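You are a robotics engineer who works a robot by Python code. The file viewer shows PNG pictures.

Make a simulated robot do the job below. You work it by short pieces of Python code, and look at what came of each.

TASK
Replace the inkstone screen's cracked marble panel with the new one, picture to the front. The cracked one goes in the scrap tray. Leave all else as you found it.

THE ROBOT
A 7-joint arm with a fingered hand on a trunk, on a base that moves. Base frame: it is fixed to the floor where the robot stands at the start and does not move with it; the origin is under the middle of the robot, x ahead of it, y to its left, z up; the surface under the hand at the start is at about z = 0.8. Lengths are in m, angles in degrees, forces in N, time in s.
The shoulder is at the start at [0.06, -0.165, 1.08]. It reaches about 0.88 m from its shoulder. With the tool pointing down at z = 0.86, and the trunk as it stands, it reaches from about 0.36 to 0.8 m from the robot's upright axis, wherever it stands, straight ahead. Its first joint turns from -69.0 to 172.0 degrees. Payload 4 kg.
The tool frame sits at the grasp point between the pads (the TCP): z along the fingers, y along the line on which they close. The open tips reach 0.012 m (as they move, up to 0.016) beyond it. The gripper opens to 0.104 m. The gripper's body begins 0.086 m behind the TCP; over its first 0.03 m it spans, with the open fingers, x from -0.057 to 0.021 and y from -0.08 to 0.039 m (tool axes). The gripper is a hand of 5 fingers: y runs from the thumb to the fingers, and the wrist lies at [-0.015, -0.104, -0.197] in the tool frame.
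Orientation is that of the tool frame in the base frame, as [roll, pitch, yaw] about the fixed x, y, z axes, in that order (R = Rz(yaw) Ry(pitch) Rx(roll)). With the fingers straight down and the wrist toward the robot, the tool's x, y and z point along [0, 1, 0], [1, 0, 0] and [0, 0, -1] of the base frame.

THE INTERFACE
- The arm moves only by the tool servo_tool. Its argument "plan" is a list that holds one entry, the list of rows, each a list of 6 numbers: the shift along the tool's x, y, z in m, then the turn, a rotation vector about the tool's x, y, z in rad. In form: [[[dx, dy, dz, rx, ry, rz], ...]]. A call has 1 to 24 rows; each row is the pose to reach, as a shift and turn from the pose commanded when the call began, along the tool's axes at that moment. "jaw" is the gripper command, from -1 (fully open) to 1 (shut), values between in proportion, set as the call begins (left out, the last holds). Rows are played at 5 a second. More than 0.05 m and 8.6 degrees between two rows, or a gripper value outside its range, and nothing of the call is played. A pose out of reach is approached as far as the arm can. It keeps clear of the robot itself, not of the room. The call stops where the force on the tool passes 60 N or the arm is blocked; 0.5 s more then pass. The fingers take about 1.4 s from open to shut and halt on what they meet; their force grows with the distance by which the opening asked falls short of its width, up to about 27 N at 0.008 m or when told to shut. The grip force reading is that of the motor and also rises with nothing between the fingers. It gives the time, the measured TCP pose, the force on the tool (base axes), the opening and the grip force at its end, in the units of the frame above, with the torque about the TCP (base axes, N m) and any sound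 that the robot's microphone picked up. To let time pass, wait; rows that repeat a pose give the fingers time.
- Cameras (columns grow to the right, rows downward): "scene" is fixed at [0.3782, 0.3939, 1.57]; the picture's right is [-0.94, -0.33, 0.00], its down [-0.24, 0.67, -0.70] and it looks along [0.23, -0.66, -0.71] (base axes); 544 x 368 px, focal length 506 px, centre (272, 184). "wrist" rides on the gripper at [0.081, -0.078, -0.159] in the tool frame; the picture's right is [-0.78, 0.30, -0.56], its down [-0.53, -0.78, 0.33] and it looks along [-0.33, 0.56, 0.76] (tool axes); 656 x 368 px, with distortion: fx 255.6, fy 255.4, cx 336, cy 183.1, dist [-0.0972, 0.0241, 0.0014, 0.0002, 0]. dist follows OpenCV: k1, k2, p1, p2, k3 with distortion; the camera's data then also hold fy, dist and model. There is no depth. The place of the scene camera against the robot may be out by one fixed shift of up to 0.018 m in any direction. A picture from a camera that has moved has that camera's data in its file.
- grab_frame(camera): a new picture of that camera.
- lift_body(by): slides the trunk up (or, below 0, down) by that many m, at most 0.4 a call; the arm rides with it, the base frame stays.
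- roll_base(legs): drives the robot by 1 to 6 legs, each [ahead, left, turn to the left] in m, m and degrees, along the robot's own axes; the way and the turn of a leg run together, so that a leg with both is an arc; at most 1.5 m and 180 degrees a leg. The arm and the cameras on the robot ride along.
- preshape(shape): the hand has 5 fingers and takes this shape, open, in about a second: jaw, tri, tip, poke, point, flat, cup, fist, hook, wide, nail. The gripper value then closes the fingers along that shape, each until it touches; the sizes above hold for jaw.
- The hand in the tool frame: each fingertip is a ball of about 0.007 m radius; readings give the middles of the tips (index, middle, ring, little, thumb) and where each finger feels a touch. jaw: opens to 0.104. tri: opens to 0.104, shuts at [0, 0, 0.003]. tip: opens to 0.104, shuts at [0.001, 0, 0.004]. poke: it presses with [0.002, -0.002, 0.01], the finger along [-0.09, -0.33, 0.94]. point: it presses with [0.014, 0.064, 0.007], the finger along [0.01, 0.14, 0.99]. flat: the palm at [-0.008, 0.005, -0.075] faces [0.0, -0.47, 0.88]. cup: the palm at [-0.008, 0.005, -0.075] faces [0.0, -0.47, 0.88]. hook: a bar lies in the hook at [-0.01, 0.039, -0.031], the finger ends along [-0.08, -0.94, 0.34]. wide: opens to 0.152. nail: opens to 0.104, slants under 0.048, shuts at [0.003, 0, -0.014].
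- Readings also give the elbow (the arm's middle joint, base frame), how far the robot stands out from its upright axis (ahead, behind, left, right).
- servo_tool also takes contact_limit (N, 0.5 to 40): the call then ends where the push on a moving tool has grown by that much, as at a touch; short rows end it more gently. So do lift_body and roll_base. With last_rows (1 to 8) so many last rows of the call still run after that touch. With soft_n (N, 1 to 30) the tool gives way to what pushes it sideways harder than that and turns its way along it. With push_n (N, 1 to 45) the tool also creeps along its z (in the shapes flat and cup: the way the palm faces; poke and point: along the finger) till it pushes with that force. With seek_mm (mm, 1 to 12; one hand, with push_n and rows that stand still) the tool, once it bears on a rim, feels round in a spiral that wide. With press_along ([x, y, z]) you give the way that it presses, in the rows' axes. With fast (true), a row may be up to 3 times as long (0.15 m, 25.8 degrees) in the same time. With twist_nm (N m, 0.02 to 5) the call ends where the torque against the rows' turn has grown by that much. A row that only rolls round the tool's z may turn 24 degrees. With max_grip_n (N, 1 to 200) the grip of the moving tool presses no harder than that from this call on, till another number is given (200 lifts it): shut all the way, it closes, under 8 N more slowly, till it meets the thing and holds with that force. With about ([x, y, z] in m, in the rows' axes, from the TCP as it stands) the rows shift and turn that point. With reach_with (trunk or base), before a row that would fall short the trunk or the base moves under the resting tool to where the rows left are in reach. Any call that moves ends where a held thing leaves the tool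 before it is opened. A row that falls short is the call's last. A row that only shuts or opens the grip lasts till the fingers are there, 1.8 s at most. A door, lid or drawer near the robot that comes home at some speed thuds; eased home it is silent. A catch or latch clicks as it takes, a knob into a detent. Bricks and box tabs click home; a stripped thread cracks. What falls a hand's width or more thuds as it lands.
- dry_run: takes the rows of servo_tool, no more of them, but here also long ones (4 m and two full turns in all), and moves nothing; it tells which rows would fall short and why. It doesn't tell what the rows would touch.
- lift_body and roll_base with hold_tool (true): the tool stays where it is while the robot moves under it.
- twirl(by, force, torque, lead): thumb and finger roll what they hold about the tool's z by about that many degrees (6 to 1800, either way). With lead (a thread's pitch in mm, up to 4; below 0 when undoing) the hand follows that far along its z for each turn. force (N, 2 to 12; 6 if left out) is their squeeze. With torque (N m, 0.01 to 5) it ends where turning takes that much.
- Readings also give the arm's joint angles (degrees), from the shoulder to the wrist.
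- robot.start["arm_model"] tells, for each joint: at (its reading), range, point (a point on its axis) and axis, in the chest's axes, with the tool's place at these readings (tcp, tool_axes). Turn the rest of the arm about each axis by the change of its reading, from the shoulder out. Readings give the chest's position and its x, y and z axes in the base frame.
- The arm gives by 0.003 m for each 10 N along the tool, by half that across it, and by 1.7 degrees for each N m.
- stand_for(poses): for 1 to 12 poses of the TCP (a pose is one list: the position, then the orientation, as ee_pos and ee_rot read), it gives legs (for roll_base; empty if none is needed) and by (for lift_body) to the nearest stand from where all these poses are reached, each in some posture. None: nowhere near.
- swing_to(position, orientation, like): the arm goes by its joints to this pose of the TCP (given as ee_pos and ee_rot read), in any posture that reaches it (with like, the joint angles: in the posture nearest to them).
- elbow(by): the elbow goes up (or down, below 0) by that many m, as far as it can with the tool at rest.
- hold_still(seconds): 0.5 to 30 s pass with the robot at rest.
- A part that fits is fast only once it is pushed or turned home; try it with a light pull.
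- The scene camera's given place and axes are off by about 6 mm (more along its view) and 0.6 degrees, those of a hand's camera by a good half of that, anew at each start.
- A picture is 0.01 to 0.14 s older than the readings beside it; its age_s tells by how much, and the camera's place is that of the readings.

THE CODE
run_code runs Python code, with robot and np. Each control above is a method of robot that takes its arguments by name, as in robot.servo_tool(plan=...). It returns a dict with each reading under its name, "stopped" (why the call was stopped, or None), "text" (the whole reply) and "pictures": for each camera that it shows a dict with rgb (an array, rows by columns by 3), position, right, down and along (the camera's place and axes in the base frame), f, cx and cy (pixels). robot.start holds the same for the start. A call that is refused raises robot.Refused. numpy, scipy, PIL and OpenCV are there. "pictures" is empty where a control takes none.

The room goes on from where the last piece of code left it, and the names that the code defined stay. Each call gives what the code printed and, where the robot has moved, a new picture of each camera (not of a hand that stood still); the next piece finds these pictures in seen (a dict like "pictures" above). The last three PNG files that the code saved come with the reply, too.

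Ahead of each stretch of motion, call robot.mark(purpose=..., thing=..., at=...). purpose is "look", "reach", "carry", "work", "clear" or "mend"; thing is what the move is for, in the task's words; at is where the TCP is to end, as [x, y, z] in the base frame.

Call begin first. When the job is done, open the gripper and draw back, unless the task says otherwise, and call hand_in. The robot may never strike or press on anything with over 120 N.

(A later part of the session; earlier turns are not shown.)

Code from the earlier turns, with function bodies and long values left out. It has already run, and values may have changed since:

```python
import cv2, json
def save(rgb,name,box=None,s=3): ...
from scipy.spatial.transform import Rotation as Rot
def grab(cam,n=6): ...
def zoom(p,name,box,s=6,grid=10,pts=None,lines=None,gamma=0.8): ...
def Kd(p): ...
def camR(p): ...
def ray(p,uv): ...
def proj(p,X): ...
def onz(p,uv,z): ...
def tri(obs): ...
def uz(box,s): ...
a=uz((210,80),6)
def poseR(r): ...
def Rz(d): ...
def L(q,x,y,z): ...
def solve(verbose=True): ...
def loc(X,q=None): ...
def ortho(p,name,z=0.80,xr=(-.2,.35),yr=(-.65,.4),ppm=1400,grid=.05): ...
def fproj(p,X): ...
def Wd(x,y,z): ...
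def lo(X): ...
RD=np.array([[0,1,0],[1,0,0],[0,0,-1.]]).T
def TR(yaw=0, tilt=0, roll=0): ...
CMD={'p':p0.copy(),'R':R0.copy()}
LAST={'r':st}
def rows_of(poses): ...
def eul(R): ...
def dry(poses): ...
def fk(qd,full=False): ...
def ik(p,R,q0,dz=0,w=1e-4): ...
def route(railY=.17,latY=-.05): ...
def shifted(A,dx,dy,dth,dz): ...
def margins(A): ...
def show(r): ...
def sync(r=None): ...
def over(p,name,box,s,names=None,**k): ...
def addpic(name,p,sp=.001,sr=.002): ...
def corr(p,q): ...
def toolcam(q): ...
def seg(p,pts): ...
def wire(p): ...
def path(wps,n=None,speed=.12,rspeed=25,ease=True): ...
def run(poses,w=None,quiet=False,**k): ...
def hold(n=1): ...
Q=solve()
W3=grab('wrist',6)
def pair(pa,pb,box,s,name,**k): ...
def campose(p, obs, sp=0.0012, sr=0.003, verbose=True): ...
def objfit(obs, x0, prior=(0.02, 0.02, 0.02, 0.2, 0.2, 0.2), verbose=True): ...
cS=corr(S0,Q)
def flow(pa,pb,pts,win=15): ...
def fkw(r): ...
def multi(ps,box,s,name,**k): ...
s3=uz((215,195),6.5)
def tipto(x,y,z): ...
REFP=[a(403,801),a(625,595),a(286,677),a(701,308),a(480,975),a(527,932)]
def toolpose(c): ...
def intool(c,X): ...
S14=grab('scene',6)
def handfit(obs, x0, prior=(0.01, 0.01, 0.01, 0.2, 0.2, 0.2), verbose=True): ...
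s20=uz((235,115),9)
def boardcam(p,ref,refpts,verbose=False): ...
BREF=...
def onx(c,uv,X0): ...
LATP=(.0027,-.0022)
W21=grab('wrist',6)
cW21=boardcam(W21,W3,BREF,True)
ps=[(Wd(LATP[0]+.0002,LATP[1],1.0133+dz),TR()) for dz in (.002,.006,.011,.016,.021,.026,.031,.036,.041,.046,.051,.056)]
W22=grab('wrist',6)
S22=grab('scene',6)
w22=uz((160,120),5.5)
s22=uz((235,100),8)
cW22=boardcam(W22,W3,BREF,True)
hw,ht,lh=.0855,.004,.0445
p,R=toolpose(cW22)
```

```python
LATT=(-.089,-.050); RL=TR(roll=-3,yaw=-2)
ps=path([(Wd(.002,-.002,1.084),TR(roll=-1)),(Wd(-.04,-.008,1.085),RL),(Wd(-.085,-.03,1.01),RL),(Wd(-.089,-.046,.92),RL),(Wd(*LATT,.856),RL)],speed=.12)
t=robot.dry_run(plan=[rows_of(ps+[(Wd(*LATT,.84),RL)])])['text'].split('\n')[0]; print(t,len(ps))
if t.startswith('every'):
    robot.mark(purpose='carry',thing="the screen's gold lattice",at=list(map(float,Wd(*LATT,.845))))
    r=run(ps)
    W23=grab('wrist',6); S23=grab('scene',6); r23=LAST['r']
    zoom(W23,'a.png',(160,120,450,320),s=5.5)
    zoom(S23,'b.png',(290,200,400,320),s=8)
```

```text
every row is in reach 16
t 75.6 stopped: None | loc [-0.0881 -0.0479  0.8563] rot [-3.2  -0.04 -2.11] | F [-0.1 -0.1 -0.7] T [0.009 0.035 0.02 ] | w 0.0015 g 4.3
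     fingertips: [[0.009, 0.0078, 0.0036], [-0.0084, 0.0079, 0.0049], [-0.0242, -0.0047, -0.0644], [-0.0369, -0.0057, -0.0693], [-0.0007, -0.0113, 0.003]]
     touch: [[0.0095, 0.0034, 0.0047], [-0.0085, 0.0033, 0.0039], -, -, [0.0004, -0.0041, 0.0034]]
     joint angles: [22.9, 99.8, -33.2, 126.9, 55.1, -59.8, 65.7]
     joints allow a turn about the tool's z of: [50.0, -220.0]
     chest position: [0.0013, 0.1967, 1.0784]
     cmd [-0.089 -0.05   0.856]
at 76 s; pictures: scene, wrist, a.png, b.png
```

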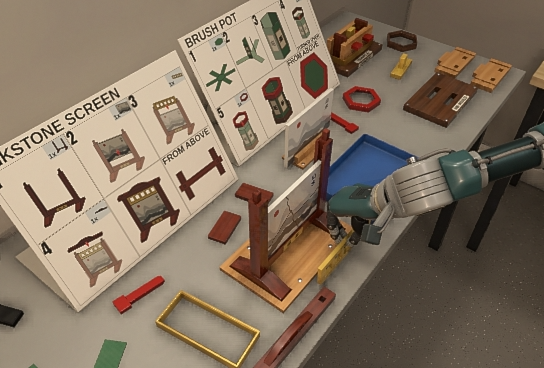

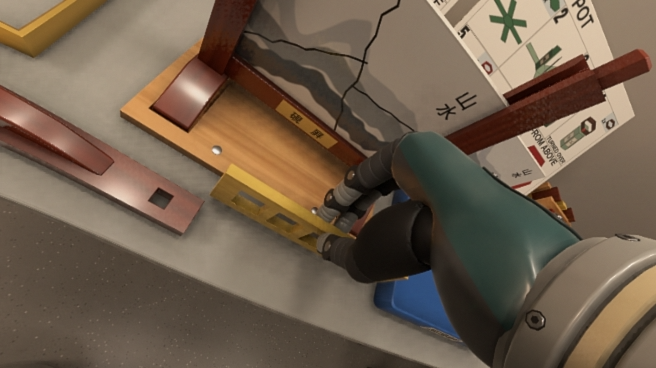

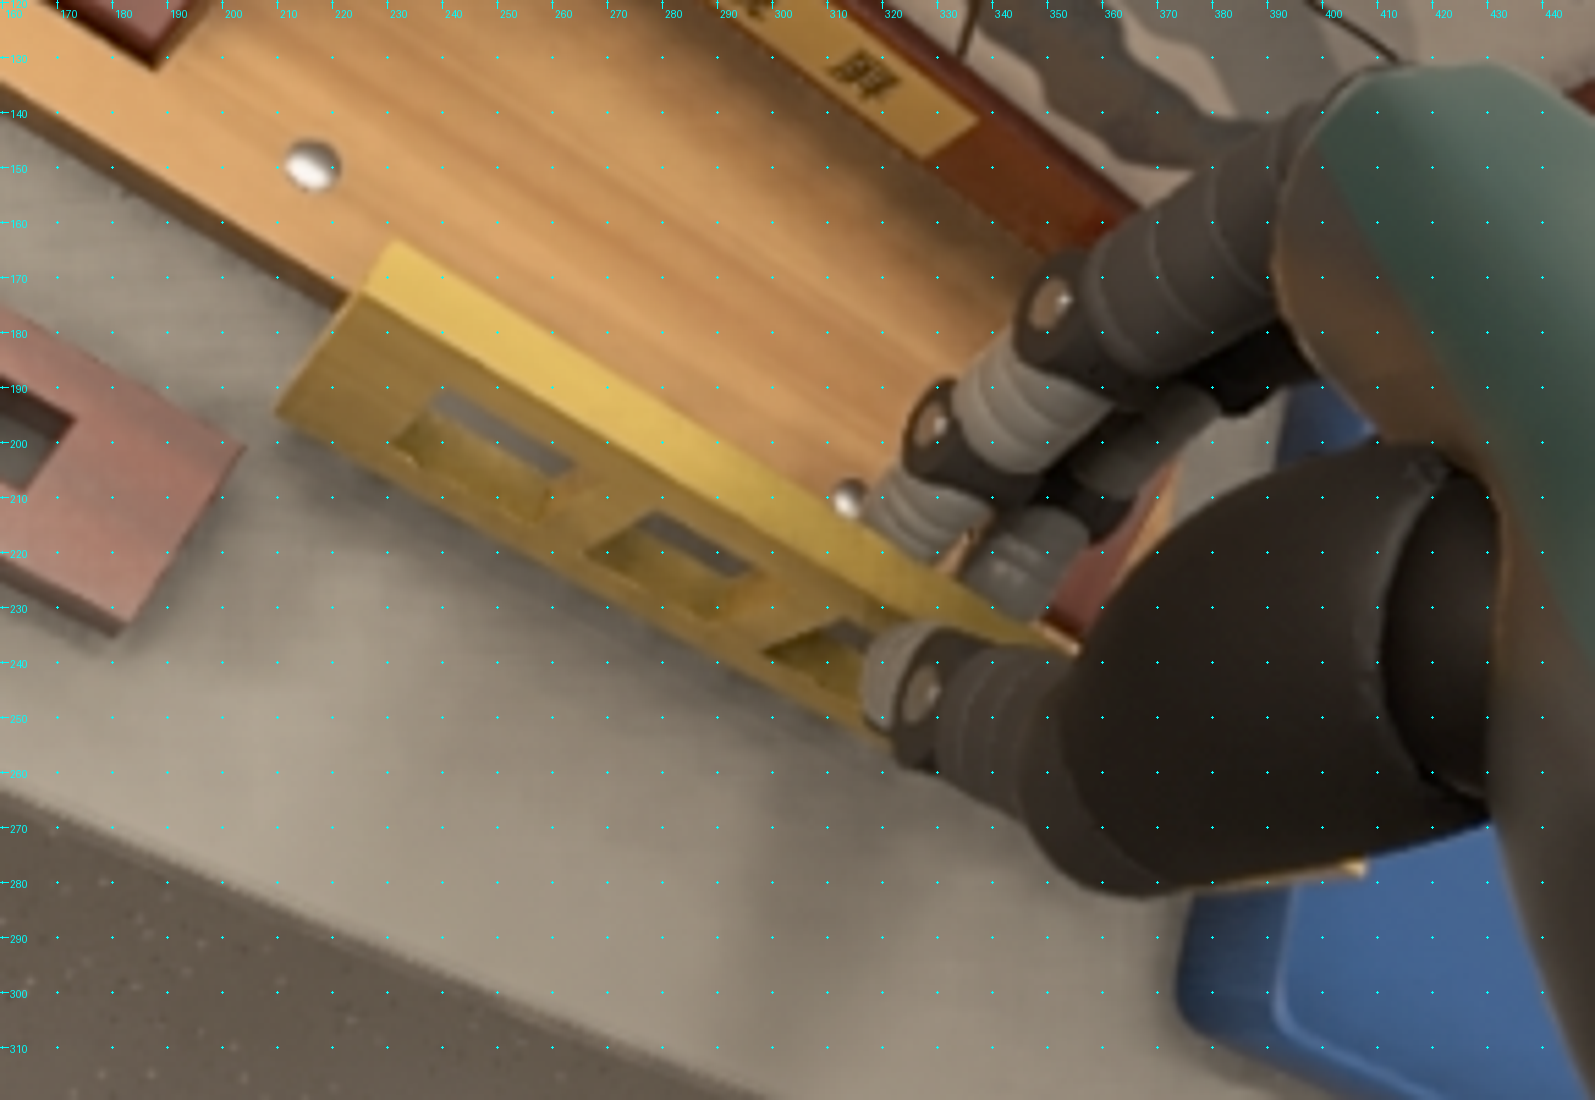

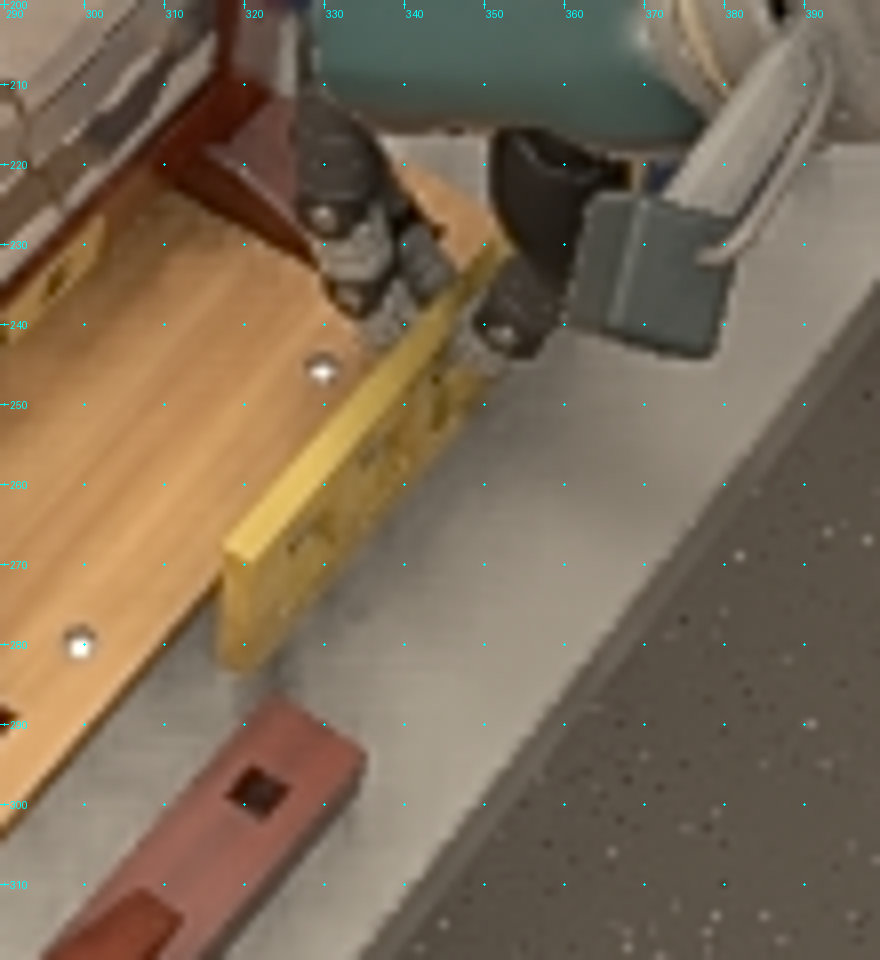

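```python
s23=uz((290,200),8)
cW23=campose(W23,[('screwL',w22(312,166)),('screwR',w22(853,499)),('footLR',w22(157,71))])
xl=objfit([(cW23,(ht,hw,0),w22(395,239),.4),(cW23,(-ht,hw,0),w22(359,292),.4),(cW23,(-ht,hw,-lh+.003),w22(275,412),.6),(cW23,(-ht,-hw,0),w22(1365,875),.6),
 (cS,(ht,hw,0),s23(223,547),.5),(cS,(-ht,hw,0),s23(248,562),.5),(cS,(-ht,hw,-lh+.003),s23(246,670),.7),(cS,(ht,hw,-lh+.003),s23(219,657),.7),(cS,(ht,-hw,0),s23(493,237),1.)],[-.089,-.05,.857,0,0,0])
p,R=toolpose(cW23); print('tool by vision',loc(p))
for nm,pts in (('W22',[(398,236),(361,290),(279,399),(1358,878),(440,383),(399,430),(650,506),(590,543),(830,616),(762,640)]),('W23',[(395,239),(359,292),(275,412),(1365,875),(437,387),(392,443),(648,510),(585,553),(830,620),(762,651)])):
    LATM=[(ht,hw,0),(-ht,hw,0),(-ht,hw,-lh+.003),(-ht,-hw,0),(-ht,.0712,-.0105),(-ht,.0712,-.034),(-ht,.0412,-.0105),(-ht,.0412,-.034),(-ht,.0105,-.0105),(-ht,.0105,-.034)]
    handfit([(m,w22(*u),.5) for m,u in zip(LATM,pts)],[0,0,.002,0,0,0])
```

```text
cam shift [ 0.      0.0004  0.0016  0.0017 -0.0015 -0.0033] res [ 0.3  0.6 -0.1  0.4 -0.1 -1. ]
pos [-0.0889 -0.0486  0.8559] ± [0.0004 0.0002 0.0006] rot [0.32 3.24 0.09] ± [0.33 0.66 0.24] 
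 res [ -0.    0.    1.1   0.2  -1.9  -0.8  -4.1  -2.3  -0.7   0.2   0.8   0.8  -0.2   2.   -0.8   1.2  15.9 -18.5]
tool by vision [-0.0876 -0.0476  0.8576]
pos [-0.0013 -0.0008 -0.0026] ± [0.0003 0.0001 0.0006] rot [ 1.66 -0.02  1.02] ± [0.38 0.49 0.22]  res [-1.1  0.4 -0.5 -0.1  2.9 -1.2 -0.4  0.1  1.3  0.  -1.8  1.6 -0.2 -0.5 -2.5 -0.2  3.3 -0.4 -1.   0.5]
pos [-0.0012 -0.0007 -0.0024] ± [0.0003 0.0001 0.0006] rot [0.98 2.67 1.14] ± [0.38 0.5  0.23]  res [-1.3  0.4 -0.7 -0.2  2.1 -0.7 -0.5  0.6  1.4  0.3 -1.   1.2 -0.1 -0.7 -1.9  0.   3.3 -0.9 -1.4  0.1]
at 76 s; pictures: none, as the robot has not moved
```

```python
RL2=TR(roll=-3.1,yaw=-2,tilt=3)
ps=path([(Wd(*LATT,.850),RL2)],n=3)+[(Wd(*LATT,z),RL2) for z in (.848,.8465,.845,.8435,.842,.8405)]
r=run(ps,contact_limit=1.8)
W24=grab('wrist',6); S24=grab('scene',6); r24=LAST['r']
zoom(W24,'a.png',(160,120,450,320),s=5.5)
zoom(S24,'b.png',(290,200,400,320),s=8)
```

```text
t 78.1 stopped: stopped in row 9: the force on the tool changed by as much as was asked; the commanded pose now lies on the row's line, as far along as the tool got | loc [-0.0881 -0.0483  0.8439] rot [-3.55 -2.74 -1.93] | F [-0.2 -0.2  0.3] T [0.032 0.    0.01 ] | w 0.0032 g 4.4
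     fingertips: [[0.009, 0.0078, 0.0036], [-0.0084, 0.0085, 0.0038], [-0.0242, -0.0047, -0.0644], [-0.0369, -0.0057, -0.0693], [0.0005, -0.0111, 0.0027]]
     touch: [[0.009, 0.0022, 0.0042], [-0.0092, 0.0017, 0.0029], -, -, [0.0002, -0.0064, 0.0032]]
     joint angles: [22.3, 100.3, -36.6, 128.3, 48.0, -56.9, 70.8]
     joints allow a turn about the tool's z of: [60.0, -30.0]
     chest position: [0.0012, 0.1968, 1.0784]
     stopped in row 9: the force on the tool changed by as much as was asked; the commanded pose now lies on the row's line, as far along as the tool got
     cmd [-0.0881 -0.0483  0.8439]
at 78 s; pictures: scene, wrist, a.png, b.png
```

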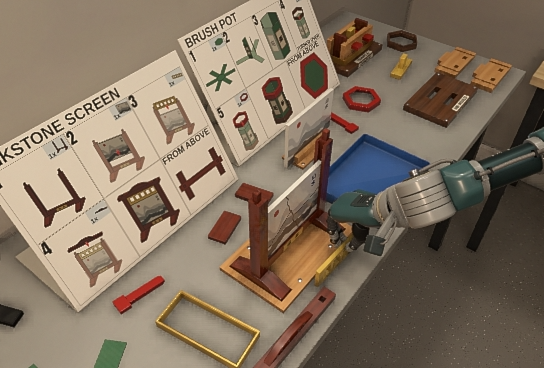

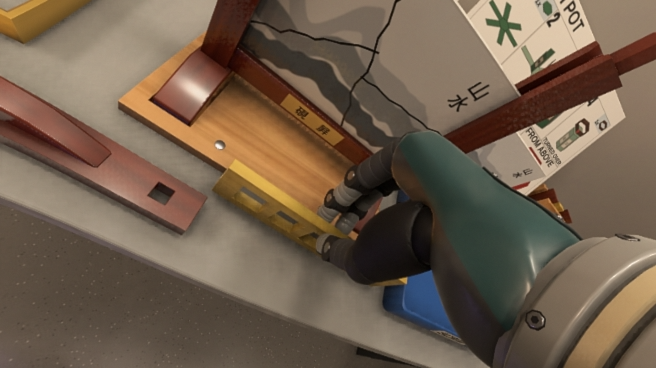

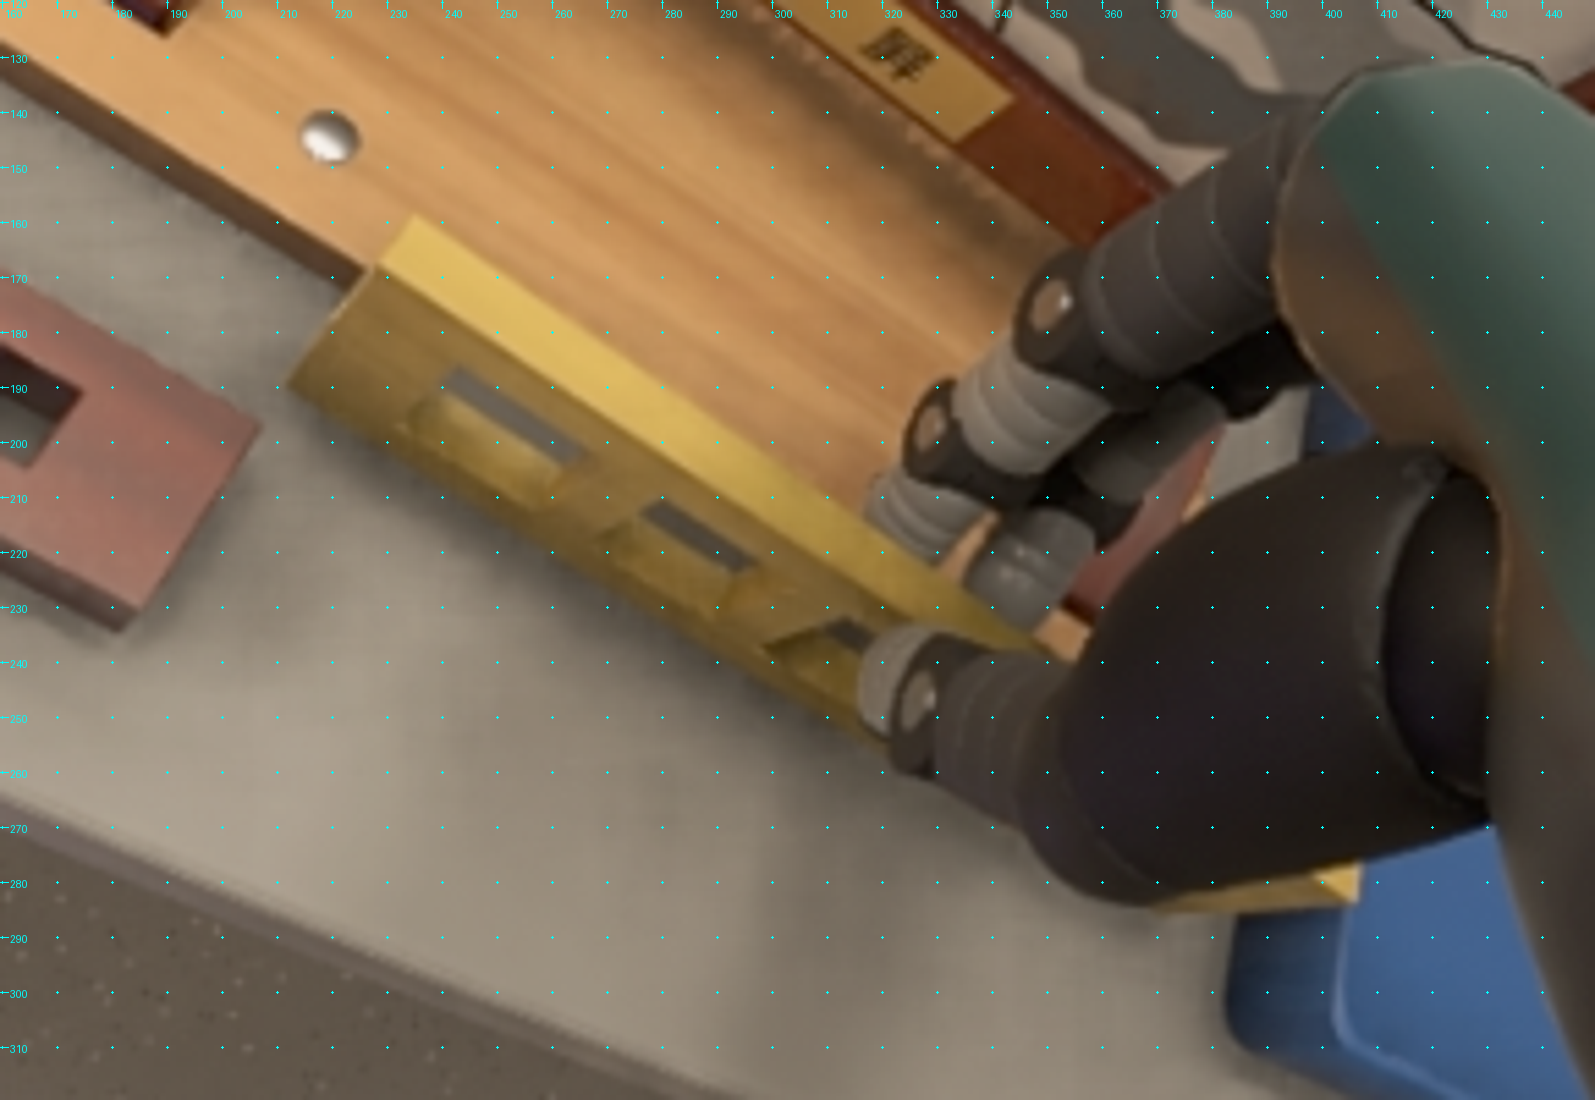

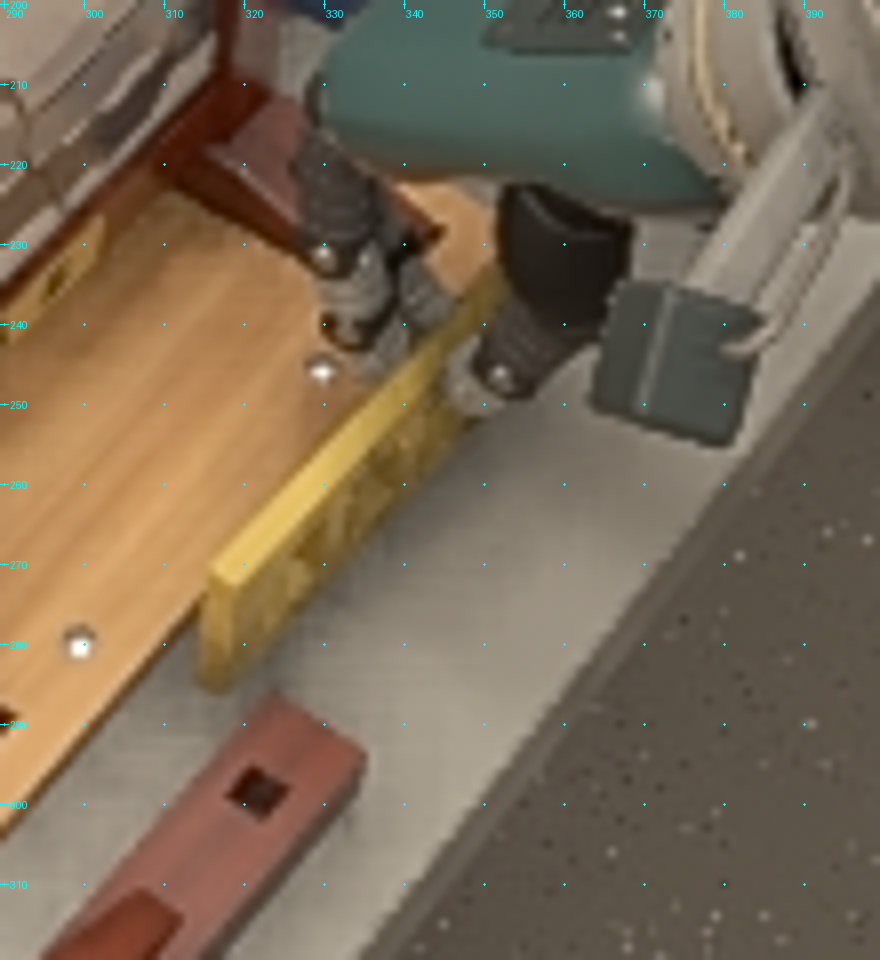

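```python
cW24=campose(W24,[('screwL',w22(330,137)),('footLR',w22(165,39))])
pts=[(414,213),(377,266),(286,385),(1358,902),(452,366),(407,420),(652,499),(600,545),(836,616),(764,648)]
xl=objfit([(cW24,m,w22(*u),.6) for m,u in zip(LATM,pts)]+[
 (cS,(ht,hw,0),s23(208,568),.5),(cS,(-ht,hw,0),s23(233,585),.5),(cS,(-ht,hw,-lh+.003),s23(227,688),.7),(cS,(ht,hw,-lh+.003),s23(199,674),.7)],[-.089,-.05,.845,0,0,0])
handfit([(m,w22(*u),.5) for m,u in zip(LATM,pts)],[0,0,.002,0,0,0])
p,R=toolpose(cW24); print('tool by vision',loc(p),Rot.from_matrix(Rz(-Q['psi'])@R@RD.T).as_rotvec(degrees=True).round(2))
```

```text
cam shift [ 0.0009 -0.      0.0018  0.0008 -0.0024 -0.0016] res [-0.   1.2  0.1 -1.3]
pos [-0.0897 -0.0484  0.8446] ± [0.0003 0.0002 0.0005] rot [-0.42 -1.46 -2.69] ± [0.31 0.53 0.22] 
 res [ 0.1  0.7  0.2  0.1  1.1 -1.1  0.7  0.2  1.4  0.5 -2.5  1.1  2.6  0.1 -4.  -1.3  3.6  0.9 -0.7 -0.1 -1.1  1.1  0.   2.  -2.   1.6 -2.   0.5]
pos [-0.0018 -0.001  -0.0013] ± [0.0003 0.0001 0.0006] rot [ 1.67  1.99 -1.31] ± [0.37 0.51 0.23]  res [-0.4  1.2 -0.3 -0.2  3.2 -0.6  0.6  0.4  1.1  0.2 -2.2  1.6  1.5 -0.8 -5.  -1.7  2.5  0.  -1.4 -0.2]
tool by vision [-0.087  -0.0474  0.8442] [-3.37 -3.04 -2.05]
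at 78 s; pictures: none, as the robot has not moved
```

```python
LAT_TAB=(CMD['p'].copy(),CMD['R'].copy())
robot.mark(purpose='clear',thing="the screen's gold lattice",at=list(map(float,Wd(-.089,-.048,.89))))
r=run(hold(2),w=.036)
W25=grab('wrist',6); S25=grab('scene',6); r25=LAST['r']
zoom(W25,'a.png',(160,120,450,320),s=5.5)
```

```text
t 80.0 stopped: None | loc [-0.0881 -0.0484  0.8439] rot [-3.55 -2.74 -1.93] | F [0.3 0.3 0.7] T [ 0.013 -0.006  0.01 ] | w 0.0333 g 0.1
     mean force: [-0.08, 0.12, 0.2]
     fingertips: [[0.0088, 0.0248, 0.0053], [-0.0096, 0.0251, 0.0042], [-0.0252, -0.0063, -0.0569], [-0.0362, -0.0082, -0.0626], [0.0, -0.0258, 0.003]]
     joint angles: [22.3, 100.3, -36.6, 128.3, 47.9, -56.9, 70.8]
     joints allow a turn about the tool's z of: [60.0, -30.0]
     chest position: [0.0012, 0.1967, 1.0785]
     cmd [-0.0881 -0.0483  0.8439]
at 80 s; pictures: scene, wrist, a.png
```

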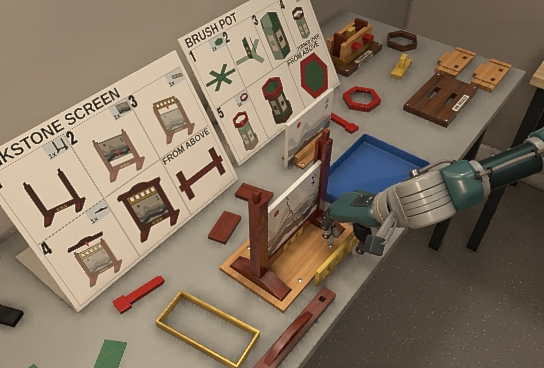

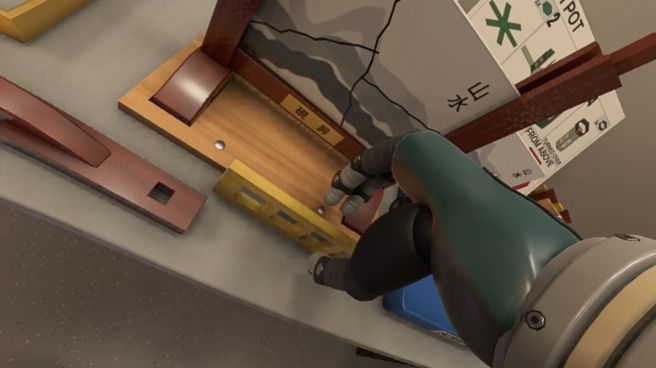

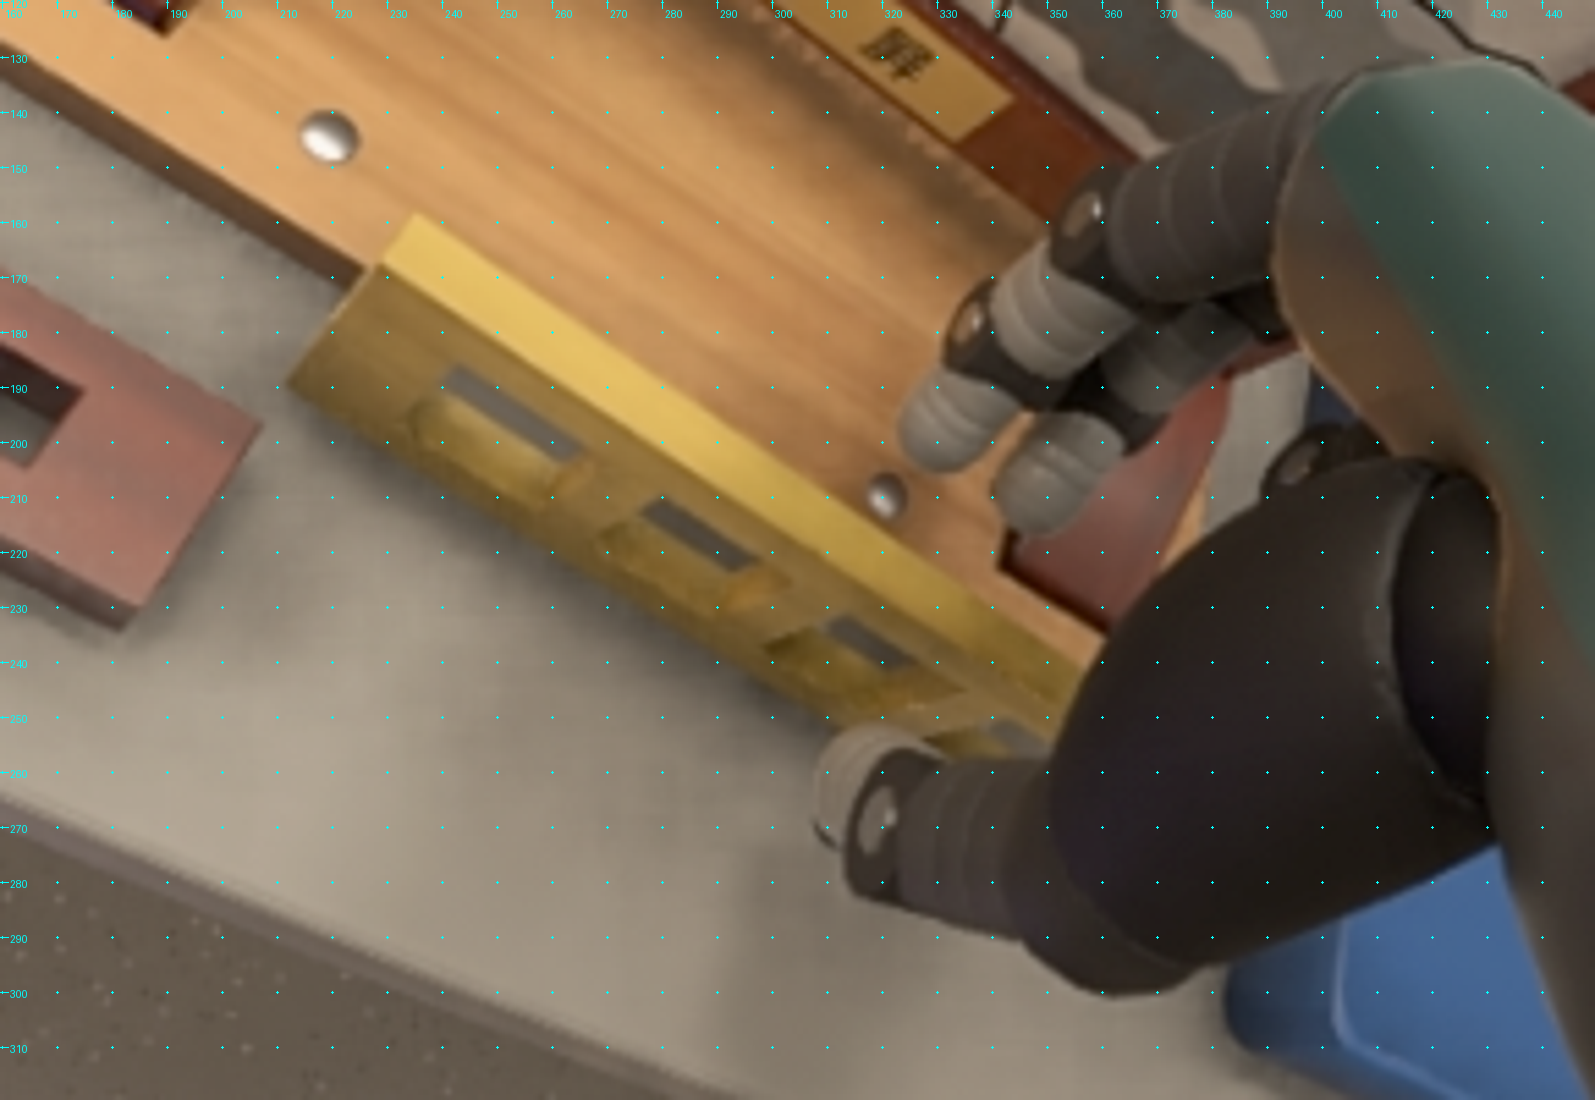

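```python
robot.mark(purpose='reach',thing="the cracked marble panel",at=list(map(float,Wd(.003,0,.9595))))
ps=path([(Wd(-.089,-.047,.875),TR(roll=-2.5,yaw=-1.5,tilt=2)),(Wd(-.082,-.025,.96),TR()),(Wd(-.05,-.005,1.0),TR()),(Wd(-.008,0,1.0),TR()),(Wd(.0025,0,.985),TR()),(Wd(.0027,0,.9595),TR())],speed=.12)
print(np.array([lo(p) for p,R in ps]).round(3))
r=run(ps,w=.036)
W26=grab('wrist',8); S26=grab('scene',6); r26=LAST['r']
cW26=boardcam(W26,W3,BREF,True); p,R=toolpose(cW26); print('tool by vision',loc(p),Rot.from_matrix(Rz(-Q['psi'])@R@RD.T).as_rotvec(degrees=True).round(2))
zoom(W26,'a.png',(110,60,450,345),s=4.5)
```

```text
[[-0.088 -0.048  0.854]
 [-0.089 -0.047  0.869]
 [-0.089 -0.046  0.886]
 [-0.089 -0.042  0.906]
 [-0.087 -0.036  0.928]
 [-0.084 -0.028  0.949]
 [-0.079 -0.022  0.97 ]
 [-0.065 -0.012  0.991]
 [-0.048 -0.004  1.   ]
 [-0.025 -0.001  1.   ]
 [-0.007  0.     1.   ]
 [ 0.003 -0.     0.984]
 [ 0.003  0.     0.971]
 [ 0.003 -0.     0.959]]
t 83.4 stopped: None | loc [ 0.0004 -0.0007  0.9607] rot [ 0.3  -0.3  -0.02] | F [ 0.3  0.2 -1.2] T [-0.009 -0.003  0.   ] | w 0.0334 g 0.1
     fingertips: [[0.0088, 0.0248, 0.0053], [-0.0096, 0.0251, 0.0042], [-0.0254, -0.0078, -0.0551], [-0.0362, -0.0082, -0.0626], [0.0, -0.0258, 0.003]]
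     joint angles: [46.1, 65.7, -20.0, 108.9, 54.5, -94.4, 40.0]
     joints allow a turn about the tool's z of: [150.0, -170.0]
     chest position: [0.0027, 0.197, 1.0791]
     cmd [ 0.0027 -0.      0.9595]
cam shift [-0.0004  0.0002 -0.0004  0.0002  0.001   0.002 ] res [-0.1  0.6 -0.1  0.5  0.5  0.1 -0.   0.1  0.1 -0.3 -0.7 -0.1  0.6 -0.2 -0.2 -0.6]
tool by vision [ 0.0016 -0.0006  0.9592] [ 0.16 -0.21  0.09]
at 83 s; pictures: scene, wrist, a.png
```

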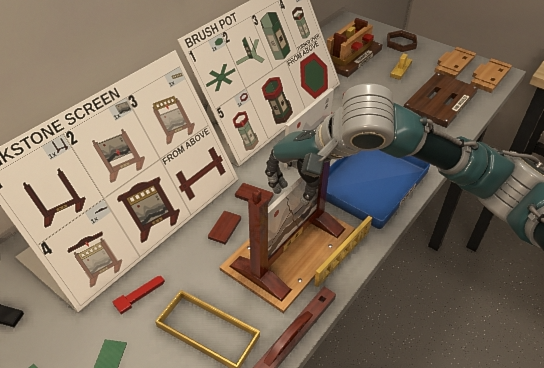

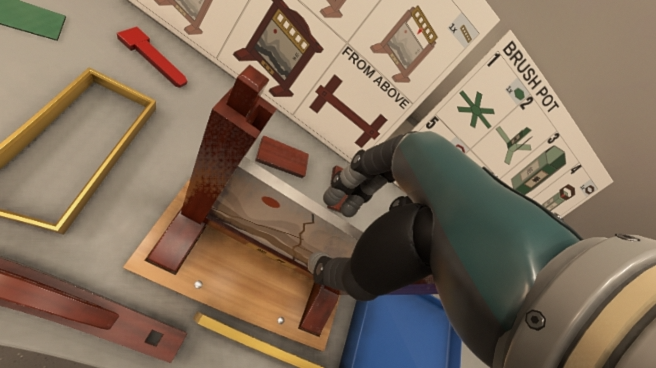

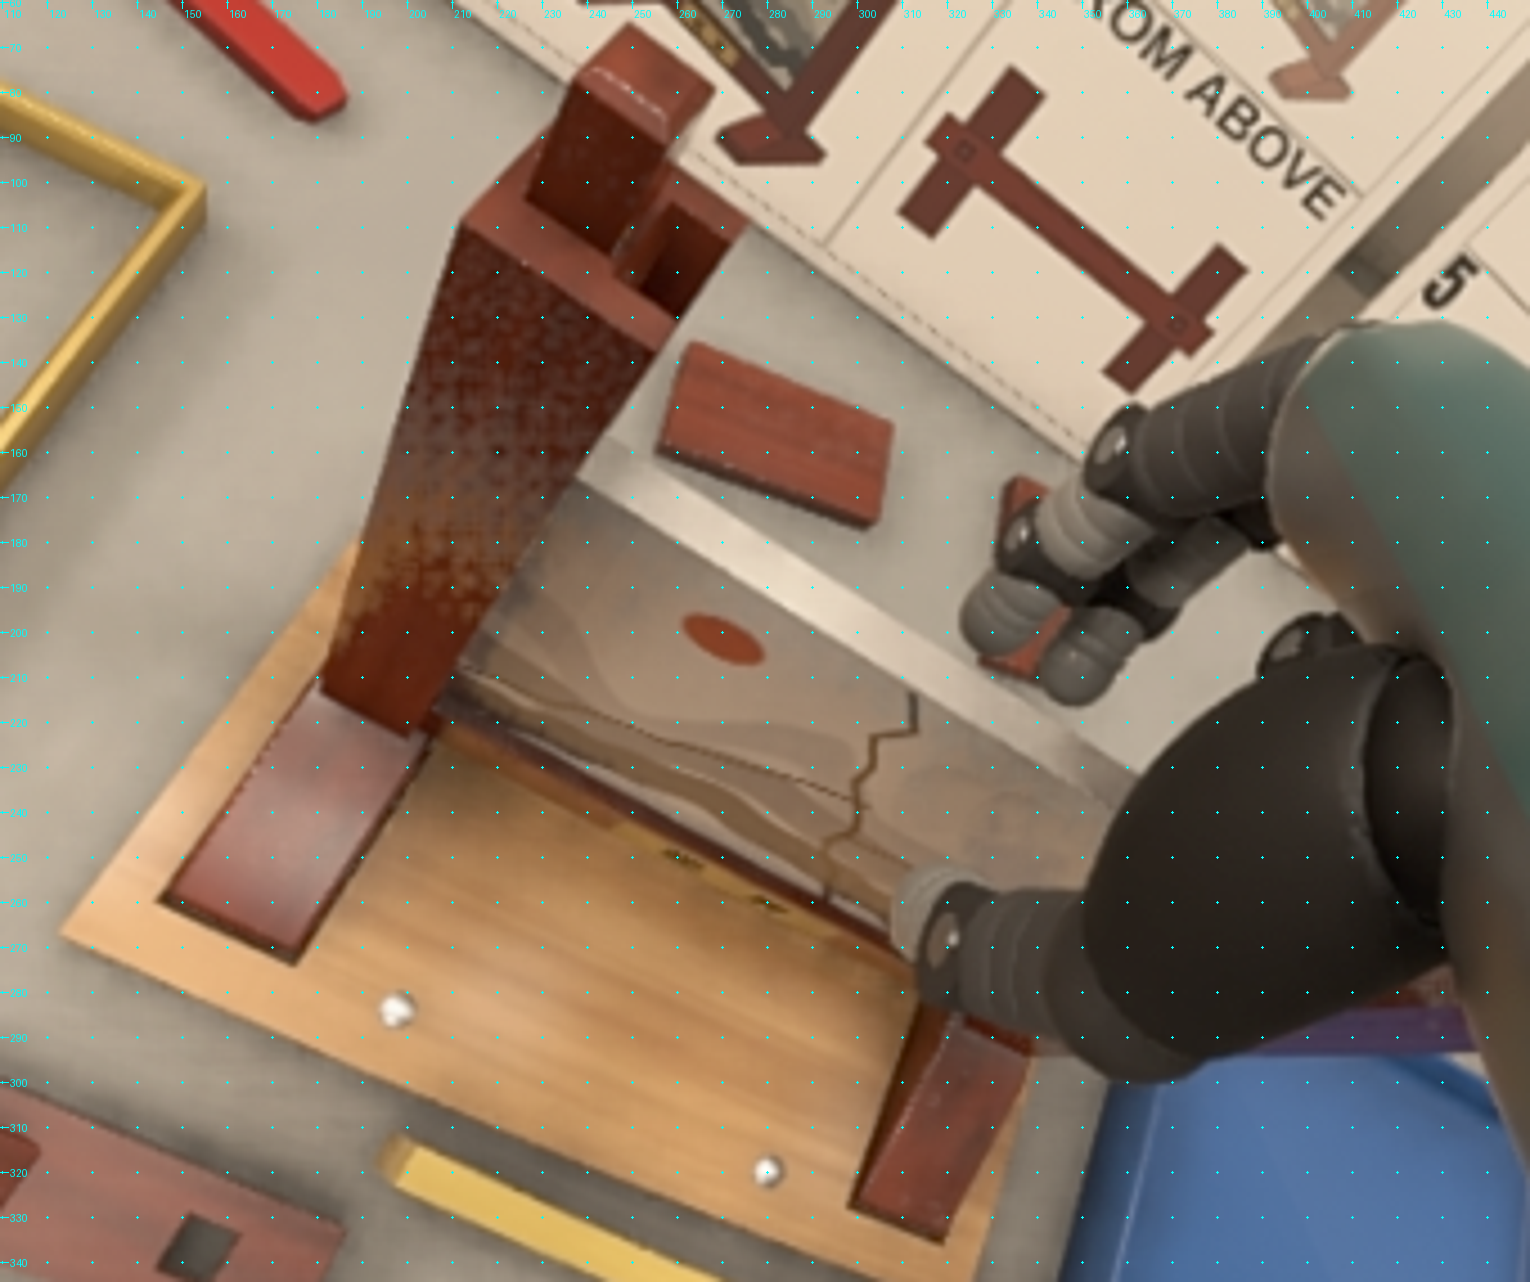

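```python
w26=uz((110,60),4.5)
for u in [(575,476),(900,672),(1100,800),(610,436),(900,620),(1140,776)]: print(loc(onz(cW26,w26(*u),.971)),end=' ')
print(); print('sun',onx(cW26,w26(723,640),-.003), 'elbow',r26['elbow'],lo(r26['elbow']))
PANP=(.0037,.0005)
r=run(path([(Wd(*PANP,.9595),TR())],n=2)+[(Wd(*PANP,.9595),TR())],w=0,max_grip_n=10)
```

```text
[-0.0028  0.0801  0.971 ] [-0.0018  0.0271  0.971 ] [-0.0025 -0.0121  0.971 ] [0.0052 0.0793 0.971 ] [0.0056 0.0303 0.971 ] [ 0.0051 -0.0182  0.971 ] 
sun [-0.003   0.0487  0.9515] elbow [0.1797, -0.2732, 0.9922] [-0.3002 -0.2067  0.9922]
t 85.7 stopped: None | loc [ 0.0039 -0.0015  0.9597] rot [ 0.3  -0.4  -0.02] | F [ 1.3 -0.2  0.1] T [ 0.022 -0.066 -0.02 ] | w 0.0008 g 10.5
     fingertips: [[0.0094, 0.0063, 0.0051], [-0.0091, 0.0083, 0.0047], [-0.0235, -0.0065, -0.064], [-0.0354, -0.0068, -0.0683], [0.0007, -0.0109, 0.0034]]
     touch: [[0.0095, 0.0036, 0.0054], [-0.0086, 0.0027, 0.004], -, -, [0.0005, -0.0051, 0.0028]]
     joint angles: [46.5, 65.4, -20.3, 108.5, 54.3, -94.5, 39.8]
     joints allow a turn about the tool's z of: [150.0, -170.0]
     chest position: [0.0029, 0.1967, 1.0792]
     cmd [0.0037 0.0005 0.9595]
at 86 s; pictures: scene, wrist
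```

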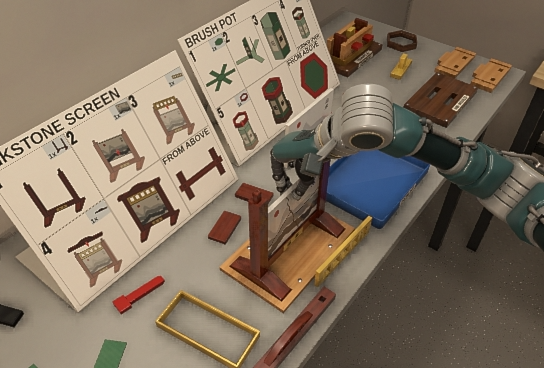

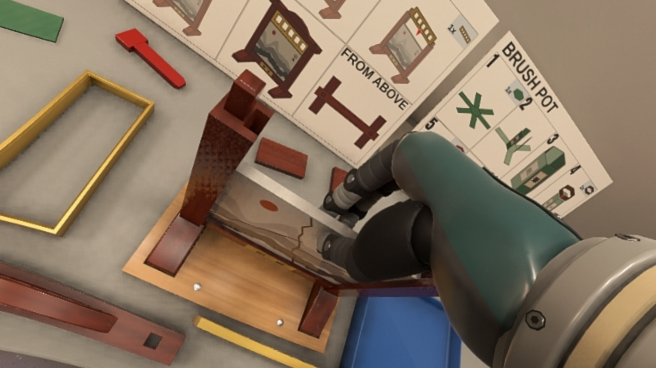

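```python
W27=grab('wrist',8); S27=grab('scene',6); r27=LAST['r']; PAN_SEAT=(CMD['p'].copy(),CMD['R'].copy())
cW27=boardcam(W27,W3,BREF); p,R=toolpose(cW27); print('tool by vision',loc(p))
robot.mark(purpose='work',thing="the cracked marble panel",at=list(map(float,Wd(.004,0,1.145))))
PANP=(.0042,.0005)
ps=[(Wd(*PANP,.9595+dz),TR()) for dz in (.002,.005,.008,.010,.010,.010)]
r=run(ps,contact_limit=7)
W28=grab('wrist',6); S28=grab('scene',6)
FRP=[a(480,975),a(527,932),s3(302,541),s20(213,830),a(430,1326)]
def frameflow(S):
    ga=cv2.cvtColor(S27['rgb'],cv2.COLOR_RGB2GRAY); gb=cv2.cvtColor(S['rgb'],cv2.COLOR_RGB2GRAY)
    P=np.array(FRP,np.float32).reshape(-1,1,2); n,_,_=cv2.calcOpticalFlowPyrLK(ga,gb,P,None,winSize=(9,9),maxLevel=0,criteria=(3,50,.001)); return (n-P).reshape(-1,2).round(2).tolist()
def lk(pa,pb,pts,win=13,guess=None,lev=0):
    ga=cv2.cvtColor(pa['rgb'],cv2.COLOR_RGB2GRAY); gb=cv2.cvtColor(pb['rgb'],cv2.COLOR_RGB2GRAY)
    P=np.array(pts,np.float32).reshape(-1,1,2); G=P.copy() if guess is None else np.array(guess,np.float32).reshape(-1,1,2)
    n,_,_=cv2.calcOpticalFlowPyrLK(ga,gb,P,G,winSize=(win,win),maxLevel=lev,criteria=(3,50,.001),flags=cv2.OPTFLOW_USE_INITIAL_FLOW); return (n-P).reshape(-1,2)
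print(np.array(frameflow(S28))); print(lk(W27,W28,[(268,205),(305,226),(300,240)]))
```

```text
tool by vision [ 0.0037 -0.0004  0.9595]
t 87.0 stopped: None | loc [ 0.0036 -0.      0.9694] rot [ 0.3  -0.4   0.08] | F [ 0.8 -0.6 -3.8] T [ 0.044 -0.006 -0.02 ] | w 0.0006 g 10.2
     mean force: [0.07, 0.02, -4.51]
     fingertips: [[0.0094, 0.0063, 0.0051], [-0.0091, 0.0083, 0.0047], [-0.0248, -0.0046, -0.0656], [-0.0373, -0.0059, -0.0702], [0.0007, -0.0109, 0.0034]]
     touch: [[0.0097, 0.0014, 0.0048], [-0.0087, 0.003, 0.0034], -, -, [-0.0005, -0.0055, 0.0018]]
     joint angles: [48.3, 64.9, -20.4, 108.1, 54.5, -96.0, 39.3]
     joints allow a turn about the tool's z of: [150.0, -130.0]
     chest position: [0.0027, 0.1956, 1.0796]
     cmd [0.0042 0.0005 0.9695]
[[-0.14 -0.66]
 [-0.15 -0.28]
 [-0.11  0.52]
 [-0.04  0.2 ]
 [-0.03  0.02]]
[[-0.9133  0.7553]
 [-0.7224  0.5392]
 [-0.4448  0.4787]]
at 87 s; pictures: scene, wrist
```

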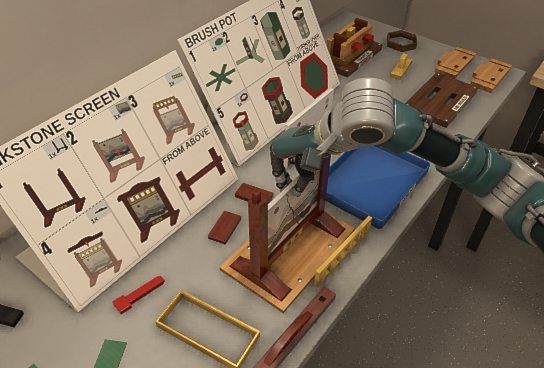

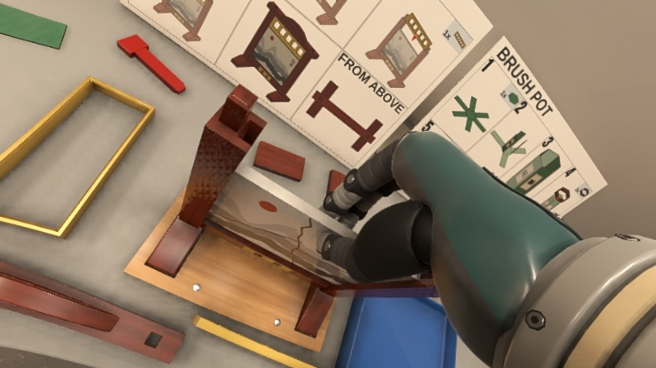

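```python
ps=[(Wd(*PANP,.9695+dz),TR()) for dz in np.r_[.003,np.arange(.008,.081,.008)]]
print(robot.dry_run(plan=[rows_of(ps+[(Wd(*PANP,1.1),TR()),(Wd(*PANP,1.165),TR())])])['text'].split('\n')[0])
r=run(ps,contact_limit=2.2,max_grip_n=14)
W29=grab('wrist',6); S29=grab('scene',6)
print(np.array(frameflow(S29))); print(lk(W27,W29,[(268,205),(305,226),(300,240)]))
cW29=boardcam(W29,W3,BREF); p,R=toolpose(cW29); print('tool by vision',loc(p),Rot.from_matrix(Rz(-Q['psi'])@R@RD.T).as_rotvec(degrees=True).round(2))
multi([S27,S29],(215,110,360,315),5,'c.png')
```

```text
every row is in reach
t 91.3 stopped: None | loc [0.0023 0.0004 1.0502] rot [ 0.3  -0.4  -0.02] | F [ 1.1 -0.2 -4. ] T [-0.006 -0.076 -0.06 ] | w 0.0019 g 14.1
     fingertips: [[0.0094, 0.0063, 0.0051], [-0.0091, 0.0083, 0.0047], [-0.0248, -0.0037, -0.0664], [-0.0365, -0.0063, -0.0713], [-0.0011, -0.0097, 0.003]]
     touch: [[0.0087, 0.0034, 0.0042], [-0.0093, 0.0026, 0.0041], -, -, [-0.001, -0.0052, 0.0031]]
     joint angles: [65.0, 61.9, -25.0, 103.3, 56.9, -105.9, 36.4]
     joints allow a turn about the tool's z of: [120.0, -110.0]
     chest position: [0.0039, 0.1961, 1.0827]
     cmd [0.0042 0.0005 1.0495]
[[ 0.27 -0.28]
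 [ 0.22  0.09]
 [ 0.67  0.7 ]
 [ 0.49  0.86]
 [ 0.03  0.13]]
[[-0.0487  0.8068]
 [-0.116   0.5483]
 [-0.1655  0.4889]]
tool by vision [ 0.0017 -0.0002  1.0486] [ 0.28 -0.49  0.08]
at 91 s; pictures: scene, wrist, c.png
```

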